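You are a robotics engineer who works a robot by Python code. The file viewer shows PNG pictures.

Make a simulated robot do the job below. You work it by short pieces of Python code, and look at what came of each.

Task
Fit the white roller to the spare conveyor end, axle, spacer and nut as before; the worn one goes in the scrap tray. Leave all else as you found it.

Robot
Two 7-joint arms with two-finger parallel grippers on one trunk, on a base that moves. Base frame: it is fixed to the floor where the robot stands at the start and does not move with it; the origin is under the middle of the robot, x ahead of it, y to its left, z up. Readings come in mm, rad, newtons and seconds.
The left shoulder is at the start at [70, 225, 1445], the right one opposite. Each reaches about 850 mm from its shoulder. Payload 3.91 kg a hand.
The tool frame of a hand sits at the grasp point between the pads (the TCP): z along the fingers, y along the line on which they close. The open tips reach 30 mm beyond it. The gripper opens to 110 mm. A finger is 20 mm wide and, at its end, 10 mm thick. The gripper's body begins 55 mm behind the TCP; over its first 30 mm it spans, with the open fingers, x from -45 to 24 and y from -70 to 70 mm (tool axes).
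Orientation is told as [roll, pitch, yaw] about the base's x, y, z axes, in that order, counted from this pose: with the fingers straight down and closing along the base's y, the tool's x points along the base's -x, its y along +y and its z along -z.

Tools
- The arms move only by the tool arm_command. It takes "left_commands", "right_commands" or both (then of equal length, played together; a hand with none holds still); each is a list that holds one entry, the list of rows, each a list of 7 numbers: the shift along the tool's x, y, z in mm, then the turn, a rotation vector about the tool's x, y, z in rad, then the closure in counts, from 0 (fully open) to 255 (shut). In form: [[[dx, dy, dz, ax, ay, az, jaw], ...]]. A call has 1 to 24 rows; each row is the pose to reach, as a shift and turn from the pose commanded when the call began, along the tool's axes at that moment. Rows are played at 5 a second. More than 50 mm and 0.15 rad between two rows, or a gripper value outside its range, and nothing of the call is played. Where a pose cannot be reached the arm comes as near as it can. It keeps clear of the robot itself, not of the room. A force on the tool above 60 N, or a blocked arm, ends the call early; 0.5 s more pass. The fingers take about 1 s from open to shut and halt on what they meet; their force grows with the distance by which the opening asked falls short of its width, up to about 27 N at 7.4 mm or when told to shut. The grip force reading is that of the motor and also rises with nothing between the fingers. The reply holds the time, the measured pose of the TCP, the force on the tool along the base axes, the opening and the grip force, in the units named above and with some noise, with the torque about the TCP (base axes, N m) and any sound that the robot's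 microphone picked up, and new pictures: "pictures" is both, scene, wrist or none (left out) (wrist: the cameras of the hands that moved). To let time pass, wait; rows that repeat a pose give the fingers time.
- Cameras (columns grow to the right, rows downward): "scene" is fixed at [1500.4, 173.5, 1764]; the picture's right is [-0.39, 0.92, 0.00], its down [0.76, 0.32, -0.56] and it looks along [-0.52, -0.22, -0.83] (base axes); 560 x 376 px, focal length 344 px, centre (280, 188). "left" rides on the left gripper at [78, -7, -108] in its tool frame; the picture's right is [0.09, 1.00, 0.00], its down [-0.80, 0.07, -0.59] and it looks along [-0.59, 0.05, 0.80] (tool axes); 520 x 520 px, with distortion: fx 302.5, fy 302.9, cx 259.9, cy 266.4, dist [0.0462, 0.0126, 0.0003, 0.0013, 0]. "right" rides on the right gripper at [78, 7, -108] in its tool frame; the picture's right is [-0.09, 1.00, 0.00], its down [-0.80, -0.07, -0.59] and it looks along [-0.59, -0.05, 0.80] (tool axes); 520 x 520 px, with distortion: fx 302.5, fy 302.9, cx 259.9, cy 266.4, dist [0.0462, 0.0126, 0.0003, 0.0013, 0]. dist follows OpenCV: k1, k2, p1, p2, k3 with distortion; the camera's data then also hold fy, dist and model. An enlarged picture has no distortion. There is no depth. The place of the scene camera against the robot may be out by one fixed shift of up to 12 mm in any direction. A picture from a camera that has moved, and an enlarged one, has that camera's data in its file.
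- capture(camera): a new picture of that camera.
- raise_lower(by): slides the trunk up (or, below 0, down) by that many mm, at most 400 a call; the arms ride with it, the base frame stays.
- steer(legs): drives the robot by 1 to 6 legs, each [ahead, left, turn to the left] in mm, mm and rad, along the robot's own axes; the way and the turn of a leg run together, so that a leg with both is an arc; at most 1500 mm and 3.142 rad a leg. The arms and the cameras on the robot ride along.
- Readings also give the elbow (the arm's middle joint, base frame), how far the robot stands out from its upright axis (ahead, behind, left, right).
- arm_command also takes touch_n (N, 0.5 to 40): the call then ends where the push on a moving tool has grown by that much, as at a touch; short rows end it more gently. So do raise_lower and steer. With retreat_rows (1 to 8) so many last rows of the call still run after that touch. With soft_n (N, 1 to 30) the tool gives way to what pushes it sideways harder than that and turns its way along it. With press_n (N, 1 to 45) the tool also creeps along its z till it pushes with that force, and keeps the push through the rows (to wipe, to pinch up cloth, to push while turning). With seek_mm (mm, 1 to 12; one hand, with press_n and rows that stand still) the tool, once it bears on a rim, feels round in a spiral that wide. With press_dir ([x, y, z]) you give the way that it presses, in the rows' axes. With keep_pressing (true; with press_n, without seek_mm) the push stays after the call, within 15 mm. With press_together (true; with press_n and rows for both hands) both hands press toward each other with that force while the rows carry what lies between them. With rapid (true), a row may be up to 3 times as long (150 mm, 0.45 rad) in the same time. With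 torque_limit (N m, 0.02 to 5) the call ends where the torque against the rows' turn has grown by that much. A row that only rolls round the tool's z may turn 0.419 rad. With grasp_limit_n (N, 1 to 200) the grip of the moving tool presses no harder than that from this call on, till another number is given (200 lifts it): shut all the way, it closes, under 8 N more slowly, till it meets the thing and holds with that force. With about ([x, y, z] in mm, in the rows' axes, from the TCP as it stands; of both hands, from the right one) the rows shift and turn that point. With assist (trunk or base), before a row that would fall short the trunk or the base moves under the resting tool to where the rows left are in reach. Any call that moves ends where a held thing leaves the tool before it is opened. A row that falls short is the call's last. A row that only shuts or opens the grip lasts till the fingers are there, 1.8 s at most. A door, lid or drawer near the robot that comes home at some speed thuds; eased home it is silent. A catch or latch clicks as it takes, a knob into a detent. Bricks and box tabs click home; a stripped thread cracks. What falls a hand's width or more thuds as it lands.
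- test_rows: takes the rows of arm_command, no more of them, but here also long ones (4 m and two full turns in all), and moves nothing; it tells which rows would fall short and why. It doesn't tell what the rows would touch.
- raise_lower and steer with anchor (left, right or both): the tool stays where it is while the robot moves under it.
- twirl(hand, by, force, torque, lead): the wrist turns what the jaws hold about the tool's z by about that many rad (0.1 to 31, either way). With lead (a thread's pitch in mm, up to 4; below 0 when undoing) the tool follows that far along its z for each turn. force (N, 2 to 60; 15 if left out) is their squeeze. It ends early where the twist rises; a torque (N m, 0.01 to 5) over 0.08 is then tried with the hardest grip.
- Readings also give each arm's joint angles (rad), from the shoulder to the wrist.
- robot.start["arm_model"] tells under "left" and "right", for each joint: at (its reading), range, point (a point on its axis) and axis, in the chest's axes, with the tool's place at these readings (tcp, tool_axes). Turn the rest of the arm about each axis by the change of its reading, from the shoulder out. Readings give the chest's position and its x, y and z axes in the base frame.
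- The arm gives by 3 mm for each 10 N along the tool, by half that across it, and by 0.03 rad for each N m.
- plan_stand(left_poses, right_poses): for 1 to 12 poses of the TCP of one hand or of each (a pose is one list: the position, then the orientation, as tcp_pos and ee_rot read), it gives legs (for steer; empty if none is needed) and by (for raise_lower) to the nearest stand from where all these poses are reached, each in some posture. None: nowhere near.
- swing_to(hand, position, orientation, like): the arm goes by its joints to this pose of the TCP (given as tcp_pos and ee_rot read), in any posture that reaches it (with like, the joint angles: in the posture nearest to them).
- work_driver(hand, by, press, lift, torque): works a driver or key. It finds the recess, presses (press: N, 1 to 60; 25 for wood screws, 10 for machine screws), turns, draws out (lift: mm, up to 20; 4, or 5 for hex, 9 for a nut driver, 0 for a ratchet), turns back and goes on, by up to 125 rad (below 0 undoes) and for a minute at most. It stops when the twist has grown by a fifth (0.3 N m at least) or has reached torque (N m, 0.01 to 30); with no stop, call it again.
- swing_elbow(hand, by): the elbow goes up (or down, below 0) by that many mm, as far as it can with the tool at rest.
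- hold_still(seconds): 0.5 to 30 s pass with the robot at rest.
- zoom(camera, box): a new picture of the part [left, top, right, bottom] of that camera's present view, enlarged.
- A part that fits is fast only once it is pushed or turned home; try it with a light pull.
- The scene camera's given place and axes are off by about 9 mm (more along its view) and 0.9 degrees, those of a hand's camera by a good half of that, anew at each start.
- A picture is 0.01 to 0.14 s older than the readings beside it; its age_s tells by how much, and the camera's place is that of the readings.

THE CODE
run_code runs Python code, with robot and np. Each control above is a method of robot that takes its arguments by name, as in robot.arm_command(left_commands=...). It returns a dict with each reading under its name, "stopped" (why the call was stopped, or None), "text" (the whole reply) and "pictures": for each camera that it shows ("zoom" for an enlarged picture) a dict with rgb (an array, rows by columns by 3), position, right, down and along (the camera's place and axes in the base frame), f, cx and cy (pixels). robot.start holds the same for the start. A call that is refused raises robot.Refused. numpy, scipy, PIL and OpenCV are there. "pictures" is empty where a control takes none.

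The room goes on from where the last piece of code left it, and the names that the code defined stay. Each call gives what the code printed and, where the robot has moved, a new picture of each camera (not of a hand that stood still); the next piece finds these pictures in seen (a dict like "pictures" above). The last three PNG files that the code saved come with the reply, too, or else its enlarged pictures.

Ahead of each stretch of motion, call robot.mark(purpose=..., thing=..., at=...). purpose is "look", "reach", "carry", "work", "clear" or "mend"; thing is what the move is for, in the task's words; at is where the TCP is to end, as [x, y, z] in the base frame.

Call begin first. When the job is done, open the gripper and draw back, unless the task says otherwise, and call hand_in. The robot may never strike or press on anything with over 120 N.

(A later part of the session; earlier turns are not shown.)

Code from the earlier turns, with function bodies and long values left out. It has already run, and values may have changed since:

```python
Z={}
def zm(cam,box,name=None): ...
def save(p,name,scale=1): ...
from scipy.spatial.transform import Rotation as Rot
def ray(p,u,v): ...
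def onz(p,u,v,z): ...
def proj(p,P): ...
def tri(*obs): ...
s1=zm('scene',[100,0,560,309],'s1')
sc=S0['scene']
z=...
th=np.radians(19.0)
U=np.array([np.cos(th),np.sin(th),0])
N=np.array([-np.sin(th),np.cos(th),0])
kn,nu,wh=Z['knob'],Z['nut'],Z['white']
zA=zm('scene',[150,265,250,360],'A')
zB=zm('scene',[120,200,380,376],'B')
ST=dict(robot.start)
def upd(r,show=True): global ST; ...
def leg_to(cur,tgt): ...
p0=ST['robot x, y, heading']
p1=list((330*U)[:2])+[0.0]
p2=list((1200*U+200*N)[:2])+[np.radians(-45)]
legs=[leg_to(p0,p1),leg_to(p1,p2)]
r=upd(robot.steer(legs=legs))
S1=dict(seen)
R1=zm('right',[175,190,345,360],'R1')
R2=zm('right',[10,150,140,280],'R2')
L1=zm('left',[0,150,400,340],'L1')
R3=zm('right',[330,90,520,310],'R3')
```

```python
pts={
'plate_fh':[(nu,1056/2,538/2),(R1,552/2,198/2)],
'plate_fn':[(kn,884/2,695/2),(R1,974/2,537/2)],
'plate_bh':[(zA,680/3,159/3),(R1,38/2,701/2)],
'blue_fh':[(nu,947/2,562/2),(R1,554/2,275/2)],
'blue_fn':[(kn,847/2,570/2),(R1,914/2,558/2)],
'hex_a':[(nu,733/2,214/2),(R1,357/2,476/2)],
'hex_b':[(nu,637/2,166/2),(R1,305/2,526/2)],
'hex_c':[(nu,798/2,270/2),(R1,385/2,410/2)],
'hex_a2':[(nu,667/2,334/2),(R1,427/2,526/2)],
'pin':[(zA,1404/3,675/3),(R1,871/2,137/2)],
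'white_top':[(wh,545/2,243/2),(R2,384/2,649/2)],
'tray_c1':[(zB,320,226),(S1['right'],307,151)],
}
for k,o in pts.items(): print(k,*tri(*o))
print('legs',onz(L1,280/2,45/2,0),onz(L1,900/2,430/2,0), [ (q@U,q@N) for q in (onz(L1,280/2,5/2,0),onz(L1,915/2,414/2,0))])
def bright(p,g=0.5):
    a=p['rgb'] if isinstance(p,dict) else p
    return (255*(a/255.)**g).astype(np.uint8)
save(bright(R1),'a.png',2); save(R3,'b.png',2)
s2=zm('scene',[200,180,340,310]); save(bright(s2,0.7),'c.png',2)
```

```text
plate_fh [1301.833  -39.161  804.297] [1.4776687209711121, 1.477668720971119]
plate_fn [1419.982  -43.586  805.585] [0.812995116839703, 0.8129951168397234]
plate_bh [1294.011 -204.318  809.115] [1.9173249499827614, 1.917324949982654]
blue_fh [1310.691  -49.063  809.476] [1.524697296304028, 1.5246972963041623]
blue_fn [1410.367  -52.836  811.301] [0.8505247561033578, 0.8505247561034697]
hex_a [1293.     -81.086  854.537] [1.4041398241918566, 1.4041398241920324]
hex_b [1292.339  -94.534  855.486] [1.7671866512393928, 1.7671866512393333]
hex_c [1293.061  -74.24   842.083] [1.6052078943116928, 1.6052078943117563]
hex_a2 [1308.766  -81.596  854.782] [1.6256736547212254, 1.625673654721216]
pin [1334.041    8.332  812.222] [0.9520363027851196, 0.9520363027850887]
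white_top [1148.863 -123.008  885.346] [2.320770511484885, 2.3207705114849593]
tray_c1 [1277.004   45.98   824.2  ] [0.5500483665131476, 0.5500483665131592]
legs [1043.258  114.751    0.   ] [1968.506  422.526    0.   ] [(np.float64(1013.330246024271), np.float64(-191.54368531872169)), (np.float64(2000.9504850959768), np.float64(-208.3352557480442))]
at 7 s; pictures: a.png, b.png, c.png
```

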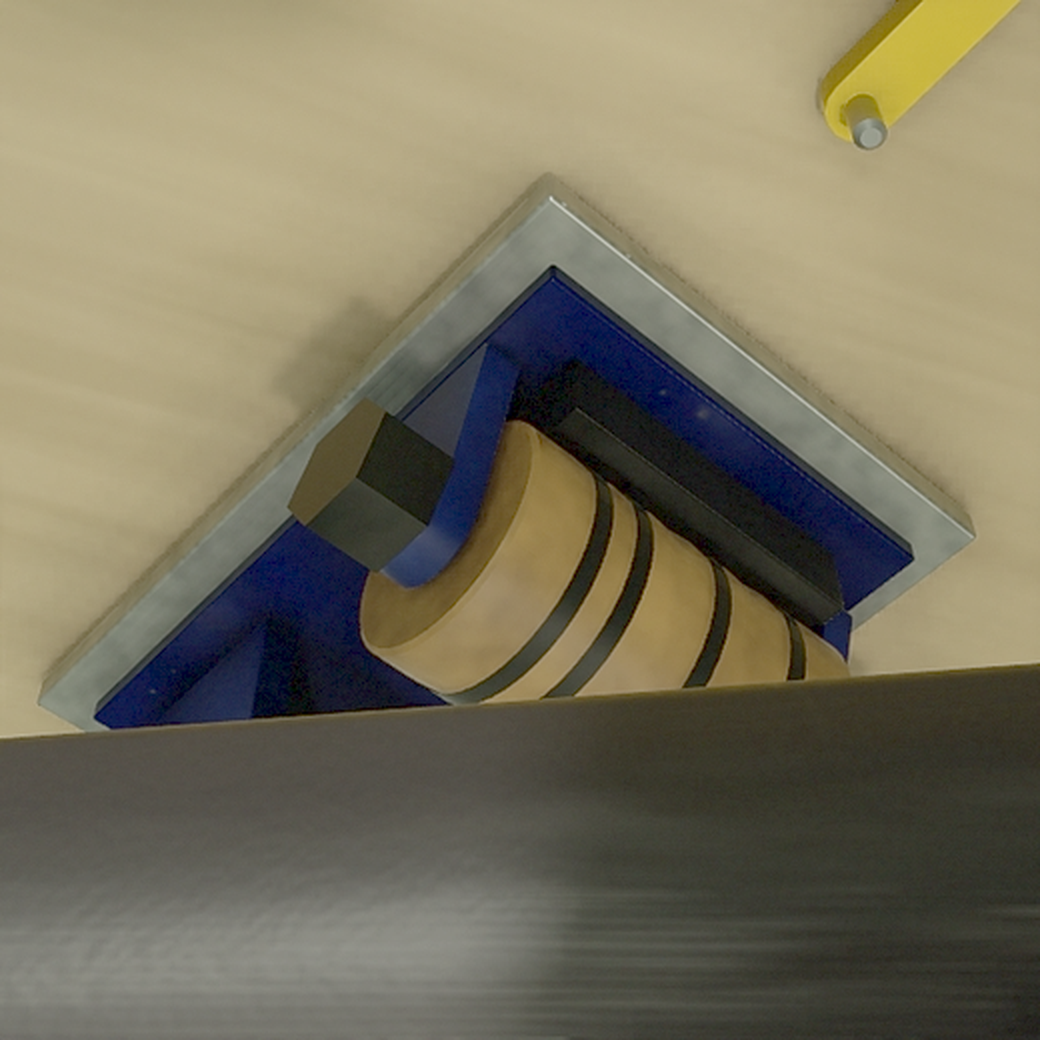

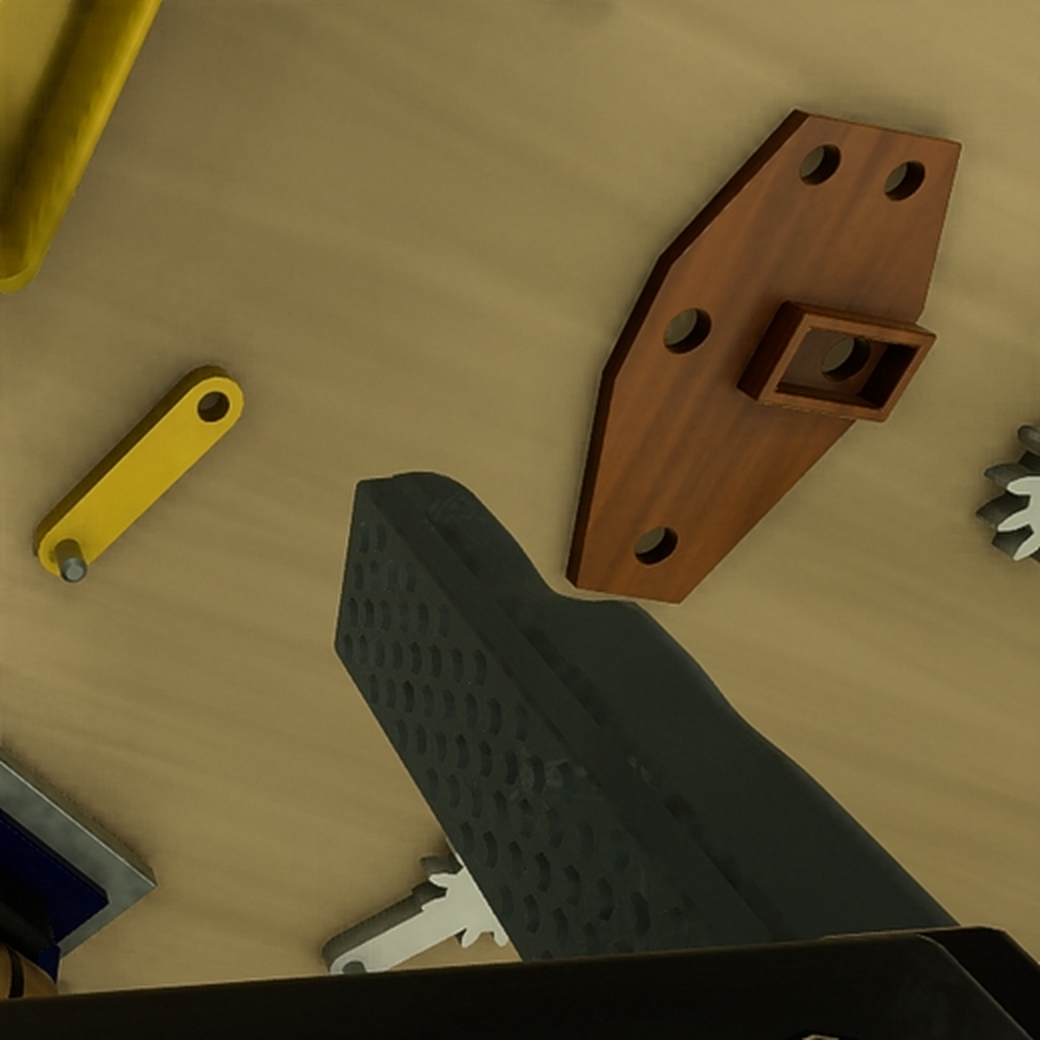

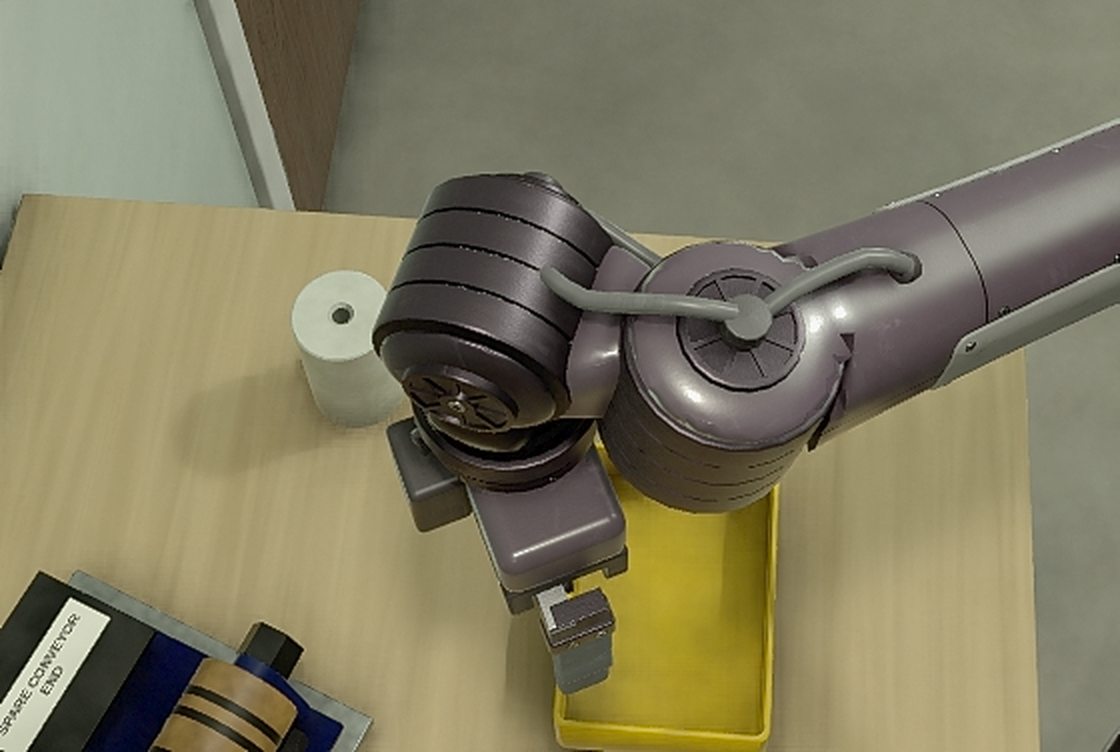

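```python
from scipy.optimize import least_squares
AM=robot.start['arm_model']; R0=np.diag([-1.,1,-1]); ZZ=np.array([0,0,1.])
def rpy2R(e): return Rot.from_euler('xyz',e).as_matrix()@R0
def R2rpy(R): return Rot.from_matrix(R@R0).as_euler('xyz')
def rv(v): return Rot.from_rotvec(np.array(v,float)).as_matrix()
def rod(a,t):
    K=np.array([[0,-a[2],a[1]],[a[2],0,-a[0]],[-a[1],a[0],0]]); return np.eye(3)+np.sin(t)*K+(1-np.cos(t))*K@K
MD={h:dict(at=np.array(AM[h]['at']),rg=np.array(AM[h]['range']),pt=np.array(AM[h]['point']),ax=np.array([np.array(a)/np.linalg.norm(a) for a in AM[h]['axis']]),tcp=np.array(AM[h]['tcp']),R=Rot.from_matrix(np.array(AM[h]['tool_axes']).T).as_matrix()) for h in('left','right')}
def fk(h,q,ch):
    m=MD[h];R=ch[1].copy();t=ch[0].copy();P=[];Ax=[]
    for i in range(7):
        P.append(R@m['pt'][i]+t);Ax.append(R@m['ax'][i])
        Ri=rod(m['ax'][i],q[i]-m['at'][i]); t=t+R@(m['pt'][i]-Ri@m['pt'][i]); R=R@Ri
    return R@m['tcp']+t,R@m['R'],np.array(P),np.array(Ax)
def chest_now(): return (np.array(ST['chest position'],float),Rot.from_matrix(np.array(ST['chest axes']).T).as_matrix())
def ik(h,p,R,ch,q0,it=80,center=0.05):
    m=MD[h];q=np.array(q0,float);lo,hi=m['rg'].T;mid=(lo+hi)/2;hw=(hi-lo)/2
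    for k in range(it):
        x,Rc,P,Ax=fk(h,q,ch)
        e=np.r_[(p-x)/300,Rot.from_matrix(R@Rc.T).as_rotvec()]
        J=np.vstack([np.cross(Ax,x-P).T/300,Ax.T])
        Ji=J.T@np.linalg.inv(J@J.T+1e-3*np.eye(6))
        g=-((q-mid)/hw)**5*center*10 if k<it-15 else np.zeros(7)
        dq=Ji@e+(np.eye(7)-Ji@J)@g
        n=np.abs(dq).max()
        if n>0.25:dq*=0.25/n
        q=np.clip(q+dq,lo+0.02,hi-0.02)
    x,Rc,P,Ax=fk(h,q,ch)
    return q,np.linalg.norm(p-x),np.linalg.norm(Rot.from_matrix(R@Rc.T).as_rotvec()),P
for h in('left','right'):
    x,Rc,P,Ax=fk(h,ST[h+'_joint angles'],chest_now()); print(x,R2rpy(Rc),ST[h+'_tcp_pos'],ST[h+'_ee_rot'])
ya=np.radians(-2.4);A=np.array([np.cos(ya),np.sin(ya),0]);F=np.cross(ZZ,A);C=np.array([1359,-91,843.]);T=799
def Rtool(side,phi,alpha=0):
    # side +1: camera toward +A (left hand); phi: swing toward the robot; alpha: lean outward (deg)
    x=side*A; z=-ZZ; R=np.column_stack([x,np.cross(z,x),z])
    return rv(-A*np.radians(phi))@rv(F*side*np.radians(alpha))@R
def Rside(az,dip):
    az=np.radians(az);dip=np.radians(dip);d=np.array([np.cos(az),np.sin(az),0])
    z=np.cos(dip)*d-np.sin(dip)*ZZ;x=np.sin(dip)*d+np.cos(dip)*ZZ
    return np.column_stack([x,np.cross(z,x),z])
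def at(pt,R,dz): return np.array(pt)-R[:,2]*dz,R
W=np.array([1149,-123,T+42.]);TR=np.array([1197,72,T+30.])
poses=[('left','nut%d'%f,*at(C+71*A,Rtool(1,f),17)) for f in(60,30,0,-30)]+[('left','roll',*at(C,Rtool(1,0,35),15)),('left','tray',*at(TR,rv(ZZ*np.radians(20))@Rtool(1,0,35),15)),('left','white-120',*at(W,Rside(-120,35),15)),('left','white-150',*at(W,Rside(-150,35),15)),
 ('right','head',*at(C-61*A,Rtool(-1,32),20)),('right','out',*at(C-195*A,Rtool(-1,32),20)),('right','park',*at(C-380*A+100*F+130*ZZ,Rtool(-1,32),20))]
for (u,n,hd,zc) in [(1400,20,-92,1300),(1400,20,-92,1380),(1400,-10,-85,1330)]:
    b=u*U+n*N; ch=(b+ZZ*zc,rv(ZZ*np.radians(hd))); print('stand',b,hd,zc)
    q={h:ST[h+'_joint angles'] for h in('left','right')}
    for h,nm,p,R in poses:
        qq,e1,e2,P=ik(h,p,R,ch,q[h]); q[h]=qq
        print(' ',h,nm,qq.round(2),round(e1,1),round(e2,3),'elbow',P[3].round())
```

```text
[1356.854  466.878 1054.578] [-0.002  0.    -0.792] [1358.5, 463.5, 1053.8] [-0.002, 0.004, -0.792]
[1241.672   23.865 1001.961] [-0.002  0.001 -0.791] [1243.9, 20.5, 1000.5] [-0.001, 0.003, -0.79]
stand [1317.215  474.706    0.   ] -92 1300
  left nut60 [ 0.37  0.61 -1.22  1.59  0.6  -0.71 -0.74] 0.0 0.0 elbow [1692.  294. 1064.]
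  left nut30 [ 0.4   0.47 -0.69  1.56 -0.59 -1.08 -0.26] 0.0 0.0 elbow [1659.  276. 1054.]
  left nut0 [ 0.49 -0.07 -0.03  1.13 -0.73 -1.65 -0.79] 0.0 0.0 elbow [1512.  241. 1047.]
  left nut-30 [ 1.11 -0.14  0.    0.05  0.   -1.68 -1.44] 8.1 0.004 elbow [1488.  128. 1186.]
  left roll [ 1.12  0.43 -1.51  0.97 -0.95  0.29  0.48] 0.0 0.0 elbow [1639.  144. 1180.]
  left tray [ 0.58  0.36 -1.2   1.59 -0.73 -0.59  0.82] 0.0 0.0 elbow [1623.  234. 1064.]
  left white-120 [ 0.88  0.05 -1.64  1.03  0.05 -0.59 -1.84] 0.0 0.0 elbow [1526.  170. 1108.]
  left white-150 [ 0.99  0.11 -1.67  0.92 -0.17  0.   -2.  ] 0.0 0.0 elbow [1545.  150. 1135.]
  right head [ 0.44  0.17 -0.9   1.42 -0.03 -1.22 -0.62] 0.0 0.0 elbow [1050.  279. 1036.]
  right out [ 0.31  0.44 -0.64  1.61 -0.42 -1.1  -0.44] 0.0 0.0 elbow [ 969.  321. 1042.]
  right park [ 0.37  1.42 -0.62  2.18 -0.94 -0.57  0.46] 0.0 0.0 elbow [ 795.  391. 1253.]
stand [1317.215  474.706    0.   ] -92 1380
  left nut60 [ 0.32  0.45 -1.21  1.27  0.6  -0.5  -0.71] 0.0 0.0 elbow [1652.  301. 1119.]
  left nut30 [ 0.41  0.44 -0.86  1.34 -0.31 -0.9  -0.41] 0.0 0.0 elbow [1649.  274. 1130.]
  left nut0 [ 0.66  0.08 -0.36  0.74 -0.92 -1.22 -0.44] 0.0 0.0 elbow [1550.  202. 1155.]
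  left nut-30 [ 0.86 -0.14 -0.03  0.3   0.   -1.67 -1.44] 43.2 0.028 elbow [1490.  163. 1203.]
  left roll [ 0.66 -0.04  0.22  0.49 -0.96 -1.03 -0.87] 0.0 0.0 elbow [1527.  201. 1156.]
  left tray [ 0.32  0.22 -0.98  1.34 -0.59 -0.59  0.36] 0.0 0.0 elbow [1586.  294. 1103.]
  left white-120 [ 0.75 -0.17 -1.66  0.56  0.17 -0.34 -1.89] 0.0 0.0 elbow [1464.  204. 1166.]
  left white-150 [ 0.86 -0.17 -1.76  0.34 -0.05  0.27 -2.03] 0.0 0.0 elbow [1461.  185. 1186.]
  right head [ 0.49  0.15 -1.04  1.17 -0.03 -1.01 -0.49] 0.0 0.0 elbow [1058.  268. 1121.]
  right out [ 0.39  0.46 -0.88  1.38 -0.24 -0.9  -0.42] 0.0 0.0 elbow [ 967.  304. 1130.]
  right park [ 0.06  1.26 -0.52  2.04 -0.67 -0.66  0.15] 0.0 0.0 elbow [ 807.  402. 1281.]
stand [1326.982  446.34     0.   ] -85 1330
  left nut60 [ 0.35  0.44 -1.26  1.46  0.61 -0.61 -0.84] 0.0 0.0 elbow [1676.  308. 1070.]
  left nut30 [ 0.42  0.36 -0.86  1.48 -0.4  -1.05 -0.42] 0.0 0.0 elbow [1660.  280. 1074.]
  left nut0 [ 0.58 -0.08 -0.26  0.94 -0.95 -1.48 -0.5 ] 0.0 0.0 elbow [1543.  219. 1091.]
  left nut-30 [ 1.05 -0.28 -0.07  0.05  0.   -1.63 -1.42] 22.4 0.015 elbow [1497.  133. 1205.]
  left roll [ 2.95  2.55  1.94  0.05 -1.45 -0.09 -2.98] 962.3 1.995 elbow [1706.  455. 1075.]
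  left tray [ 2.95  2.55  2.17  0.05 -1.45 -0.12 -2.98] 872.3 2.135 elbow [1708.  451. 1075.]
  left white-120 [ 2.95  2.55  2.    0.05 -1.38 -0.06 -2.98] 1083.3 2.146 elbow [1706.  454. 1075.]
  left white-150 [ 2.95  2.55  1.9   0.05 -1.41 -0.07 -2.98] 1099.5 2.127 elbow [1706.  456. 1075.]
  right head [ 0.24  0.29 -0.83  1.56  0.23 -1.19 -0.8 ] 0.0 0.0 elbow [1045.  271. 1051.]
  right out [ 0.03  0.53 -0.48  1.74 -0.22 -1.06 -0.59] 0.0 0.0 elbow [ 968.  322. 1068.]
  right park [-0.63  0.81  0.52  2.25 -1.09 -0.74 -0.  ] 0.0 0.0 elbow [ 877.  444. 1158.]
at 7 s; pictures: none, as the robot has not moved
```

```python
s3=zm('scene',[330,100,560,376]); save(bright(s3,0.55),'a.png',2)
save(bright(s1,0.55),'b.png',2)
for zb in (250,300,350): print(zb,onz(s1,594/2,290/2,zb),onz(s1,660/2,310/2,zb),onz(s1,618/2,315/2,zb))
for q in [(351,226),(355,375)]:
    e=onz(sc,*q,T); print(e,e@U,e@N)
for q in [(0,200),(1020,722)]:
    e=onz(L1,q[0]/2,q[1]/2,T); print(e,e@U,e@N)
```

```text
250 [-66.151 -68.223 250.   ] [-63.809 102.676 250.   ] [ -6.655  11.747 250.   ]
300 [-14.415 -60.24  300.   ] [-12.151 105.015 300.   ] [ 43.116  17.089 300.   ]
350 [ 37.32  -52.257 350.   ] [ 39.507 107.354 350.   ] [ 92.887  22.431 350.   ]
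[944.594 179.551 799.   ] 951.5873734194317 -137.76085349496955
[1340.583  307.102  799.   ] 1367.5285449513137 -146.0804208445116
[1176.908  254.125  799.   ] 1195.523129398968 -142.884265022578
[1739.86   438.833  799.   ] 1787.9398962010714 -151.51874116593427
at 7 s; pictures: a.png, b.png
```

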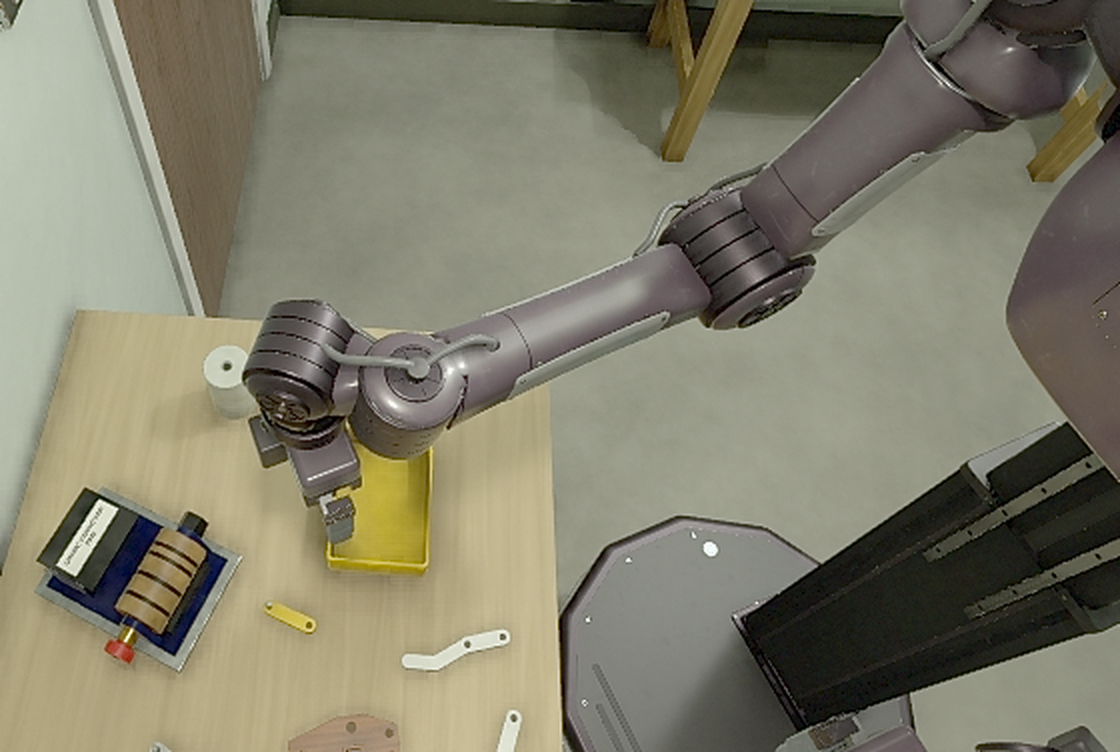

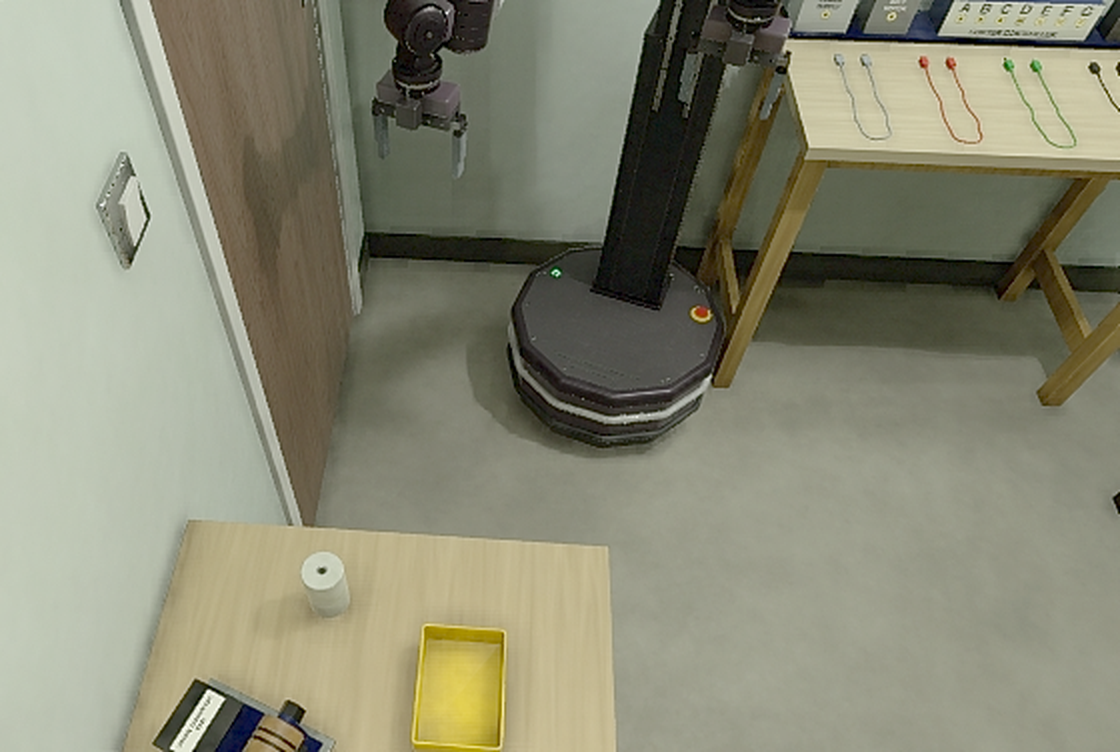

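```python
p3=list((1400*U-15*N)[:2])+[np.radians(-92)]
legs=[leg_to(ST['robot x, y, heading'],p3)];print(legs,p3)
robot.mark(purpose='reach',thing='spare conveyor end',at=[1433,150,1054])
r=upd(robot.steer(legs=legs))
```

```text
[[233.2644012107851, 183.35277886355655, -0.8157029118347832]] [np.float64(1328.609528155901), np.float64(441.61263760602964), np.float64(-1.6057029118347832)]
t: 9.9
left_tcp_pos: [1426.7, 149.6, 1054.4]
left_ee_rot: [0.0, 0.001, -1.608]
left_ft_force: [0.1, 0.0, -0.5]
left_torque: [0.01, 0.0, 0.0]
left_grip_width: 110.0
left_grasp_force: 0.0
left_joint angles: [-0.419, 0.162, -0.403, 2.295, -0.089, -1.848, 0.52]
left_elbow: [1592.7, 461.9, 1166.2]
right_tcp_pos: [1024.6, -69.7, 1000.2]
right_ee_rot: [0.0, 0.001, -1.608]
right_ft_force: [-0.2, -1.0, -0.1]
right_torque: [0.03, 0.02, 0.03]
right_grip_width: 109.8
right_grasp_force: 0.1
right_joint angles: [0.29, 0.093, -0.086, 1.414, 0.742, -1.738, -0.679]
right_elbow: [1066.8, 274.5, 1166.7]
trunk travel left (down, up): [-940.0, 0.0]
robot x, y, heading: [1322.7, 439.0, -1.61]
stands out: [572.0, 265.0, 332.0, 349.0]
chest position: [1324.3, 436.8, 1444.6]
chest axes: [[-0.0371, -0.9993, -0.0029], [0.9993, -0.0371, 0.0002], [-0.0003, -0.0029, 1.0]]
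at 10 s; pictures: scene, right, left
```

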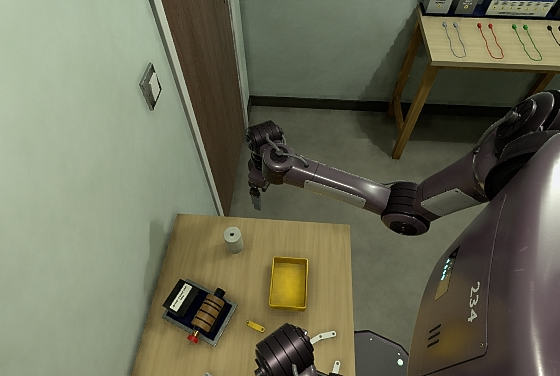

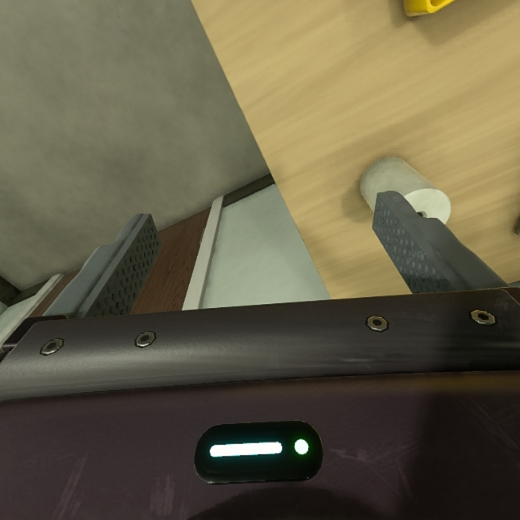

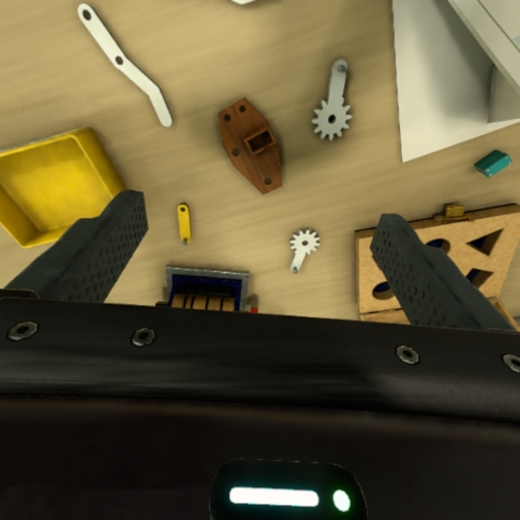

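```python
S2=dict(seen); ST2=dict(ST)
L2=zm('left',[0,0,520,340],'L2'); L3=zm('left',[330,0,520,190],'L3'); L4=zm('left',[330,160,520,350],'L4'); L5=zm('left',[140,180,330,330],'L5'); L6=zm('left',[190,40,370,220],'L6')
R4=zm('right',[340,130,470,260],'R4')
save(L2,'a.png',2);save(L3,'b.png',2);save(L4,'c.png',2)
```

```text
at 10 s; pictures: a.png, b.png, c.png
```

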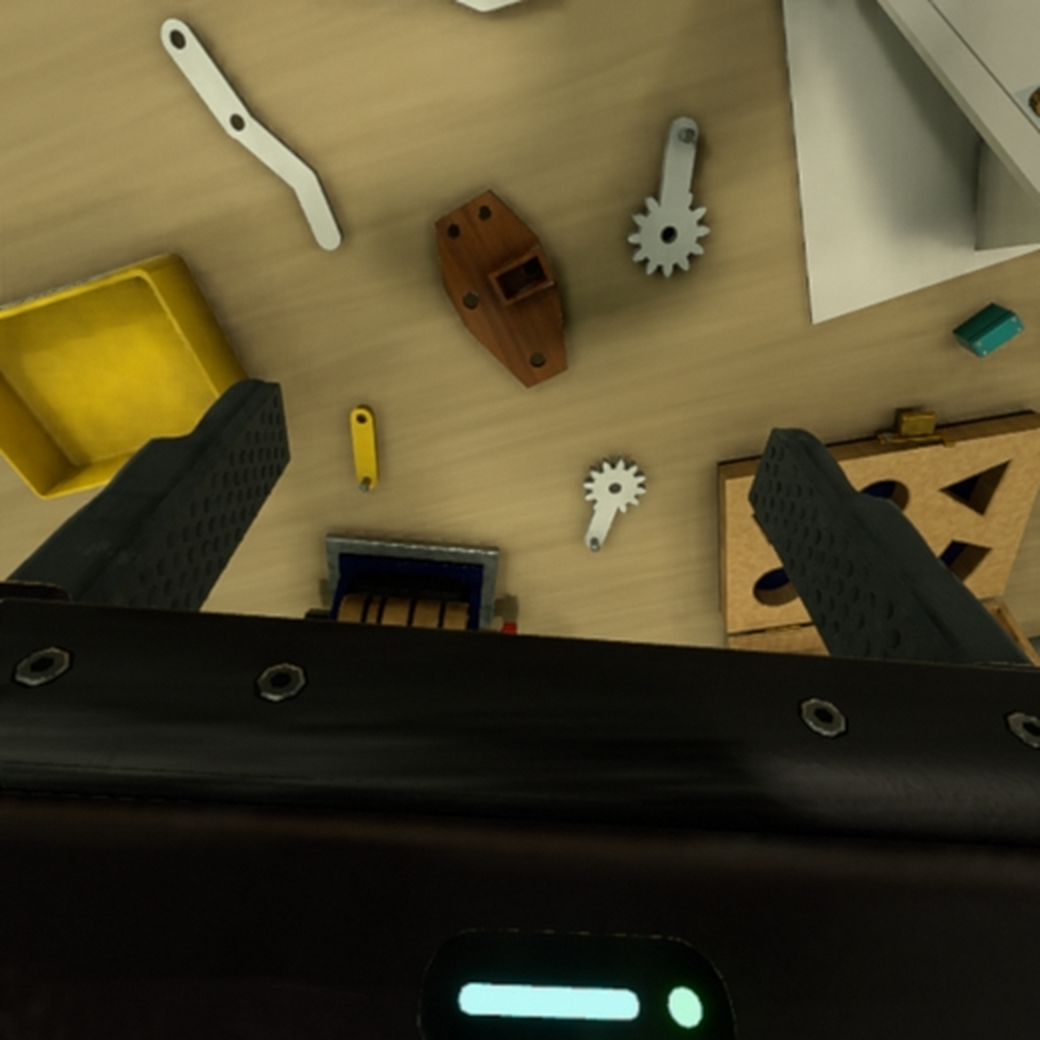

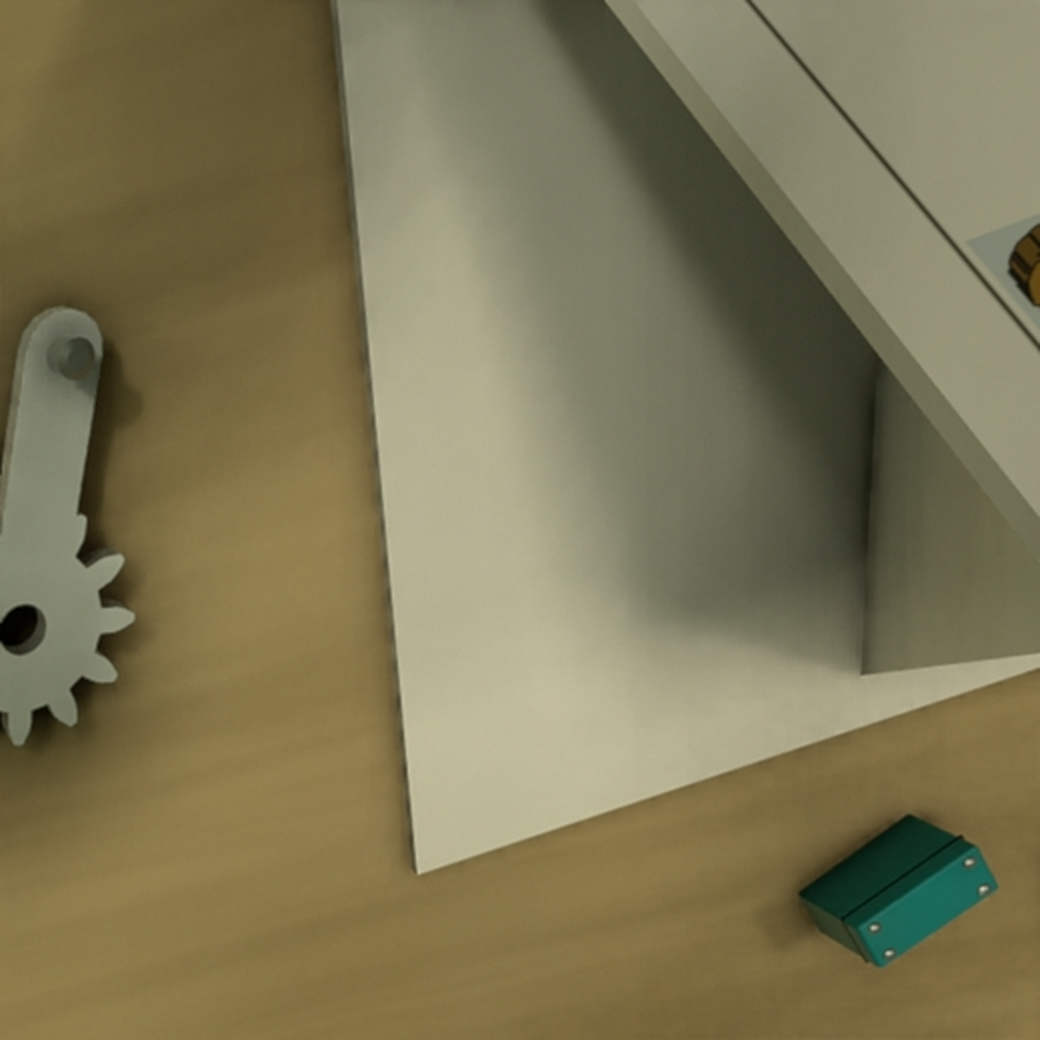

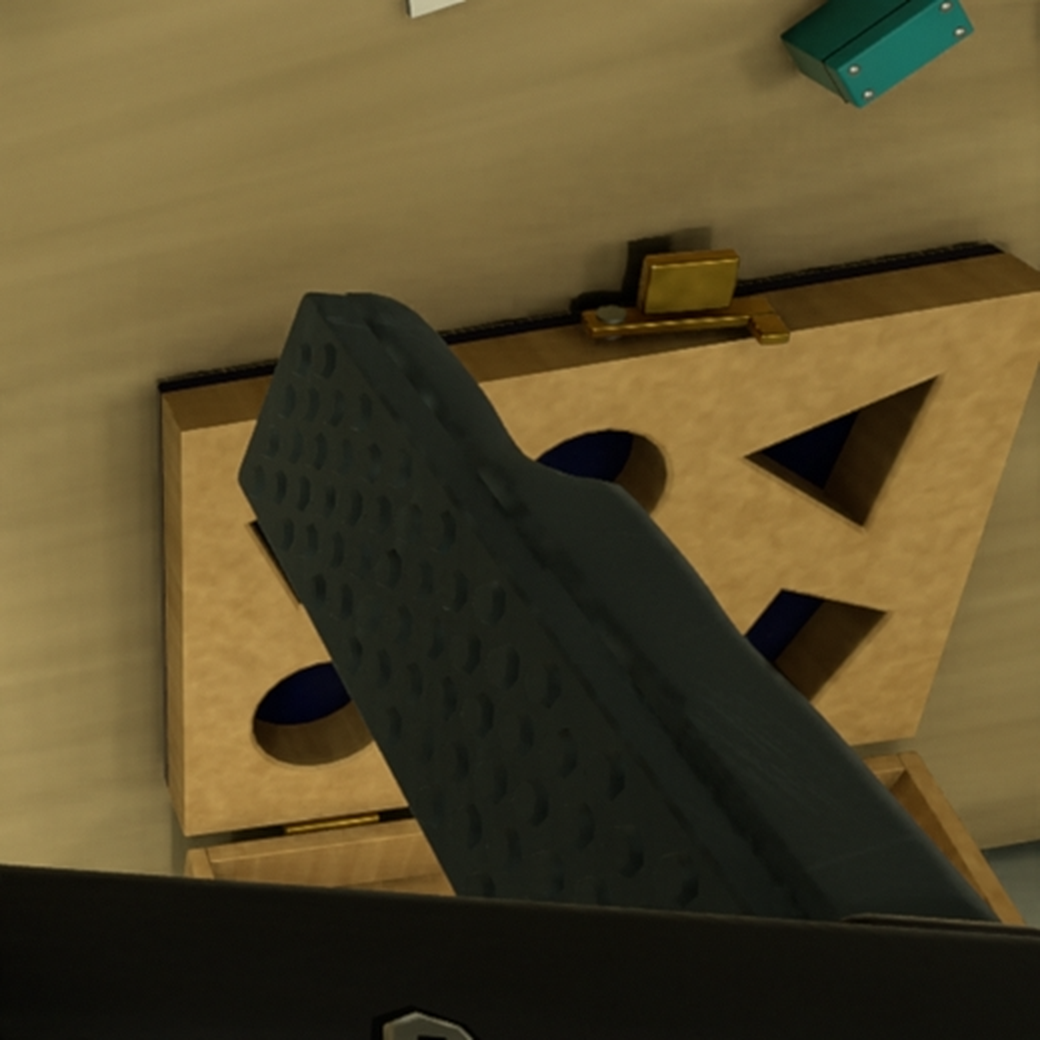

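```python
def plane_of(p,a,b):
    o,d1=ray(p,*a);_,d2=ray(p,*b);n=np.cross(d1,d2);return o,n/np.linalg.norm(n)
def onplane(p,u,v,o0,n):
    o,d=ray(p,u,v);return o+d*((np.array(o0)-o)@n)/(d@n)
print('white base',onz(L3,417/2,873/2,T+4),onz(L3,338/2,0,T+4),'support',onz(L3,864/2,674/2,T+4),onz(L3,878/2,365/2,T+4))
print('L1 base',onz(L1,583/2,690/2,T+4),onz(L1,618/2,634/2,T+4),onz(L1,812/2,709/2,T+4))
b1,b2=onz(L3,417/2,873/2,T+4),onz(L3,338/2,0,T+4)
nn=np.cross(b2-b1,ZZ);nn/=np.linalg.norm(nn)
print('panel edge over base edge',onplane(L3,635/2,0,b1,nn),onplane(L3,1040/2,510/2,b1,nn))
o,n=plane_of(L1,(620/2,634/2),(604/2,692/2))
print('panel edge',onplane(L3,635/2,0,o,n),onplane(L3,1040/2,510/2,o,n))
print('box',onz(L4,160/2,382/2,T),onz(L4,990/2,243/2,T),[onz(L4,181/2,430/2,T+h) for h in(20,30)],onz(L4,187/2,834/2,T+25))
print('gear white',onz(L2,615/2,488/2,T+5),onz(L2,595/2,542/2,T+5),'brown',onz(L2,528/2,387/2,T+5),onz(L2,566/2,368/2,T+5),onz(L2,525/2,278/2,T+20),onz(L2,490/2,190/2,T+5))
print('plate',onz(L2,327/2,538/2,T+6),onz(L2,499/2,550/2,T+6))
im=L1['rgb'][290:380,270:430]; save(im,'a.png',6); save(bright(L5,0.7),'b.png',2); save(L6,'c.png',2)
```

```text
white base [1595.617  121.091  803.   ] [1538.017  257.123  803.   ] support [1669.989  163.313  803.   ] [1648.181  213.163  803.   ]
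L1 base [1535.342  246.437  803.   ] [1515.815  293.521  803.   ] [1640.061  345.059  803.   ]
panel edge over base edge [1540.826  250.487  902.574] [1558.216  209.419  980.803]
panel edge [1531.351  248.569  923.7  ] [1547.866  210.757  994.87 ]
box [1564.298   27.73   799.   ] [1751.015   74.468  799.   ] [array([1564.708,   25.915,  819.   ]), array([1560.618,   31.746,  829.   ])] [1596.675 -102.838  824.   ]
gear white [1498.353    6.817  804.   ] [1490.382  -38.795  804.   ] brown [1436.056   75.265  804.   ] [1457.834   88.245  804.   ] [1430.559  141.428  819.   ] [1410.934  179.057  804.   ]
plate [1300.587  -43.955  805.   ] [1422.299  -48.602  805.   ]
at 10 s; pictures: a.png, b.png, c.png
```

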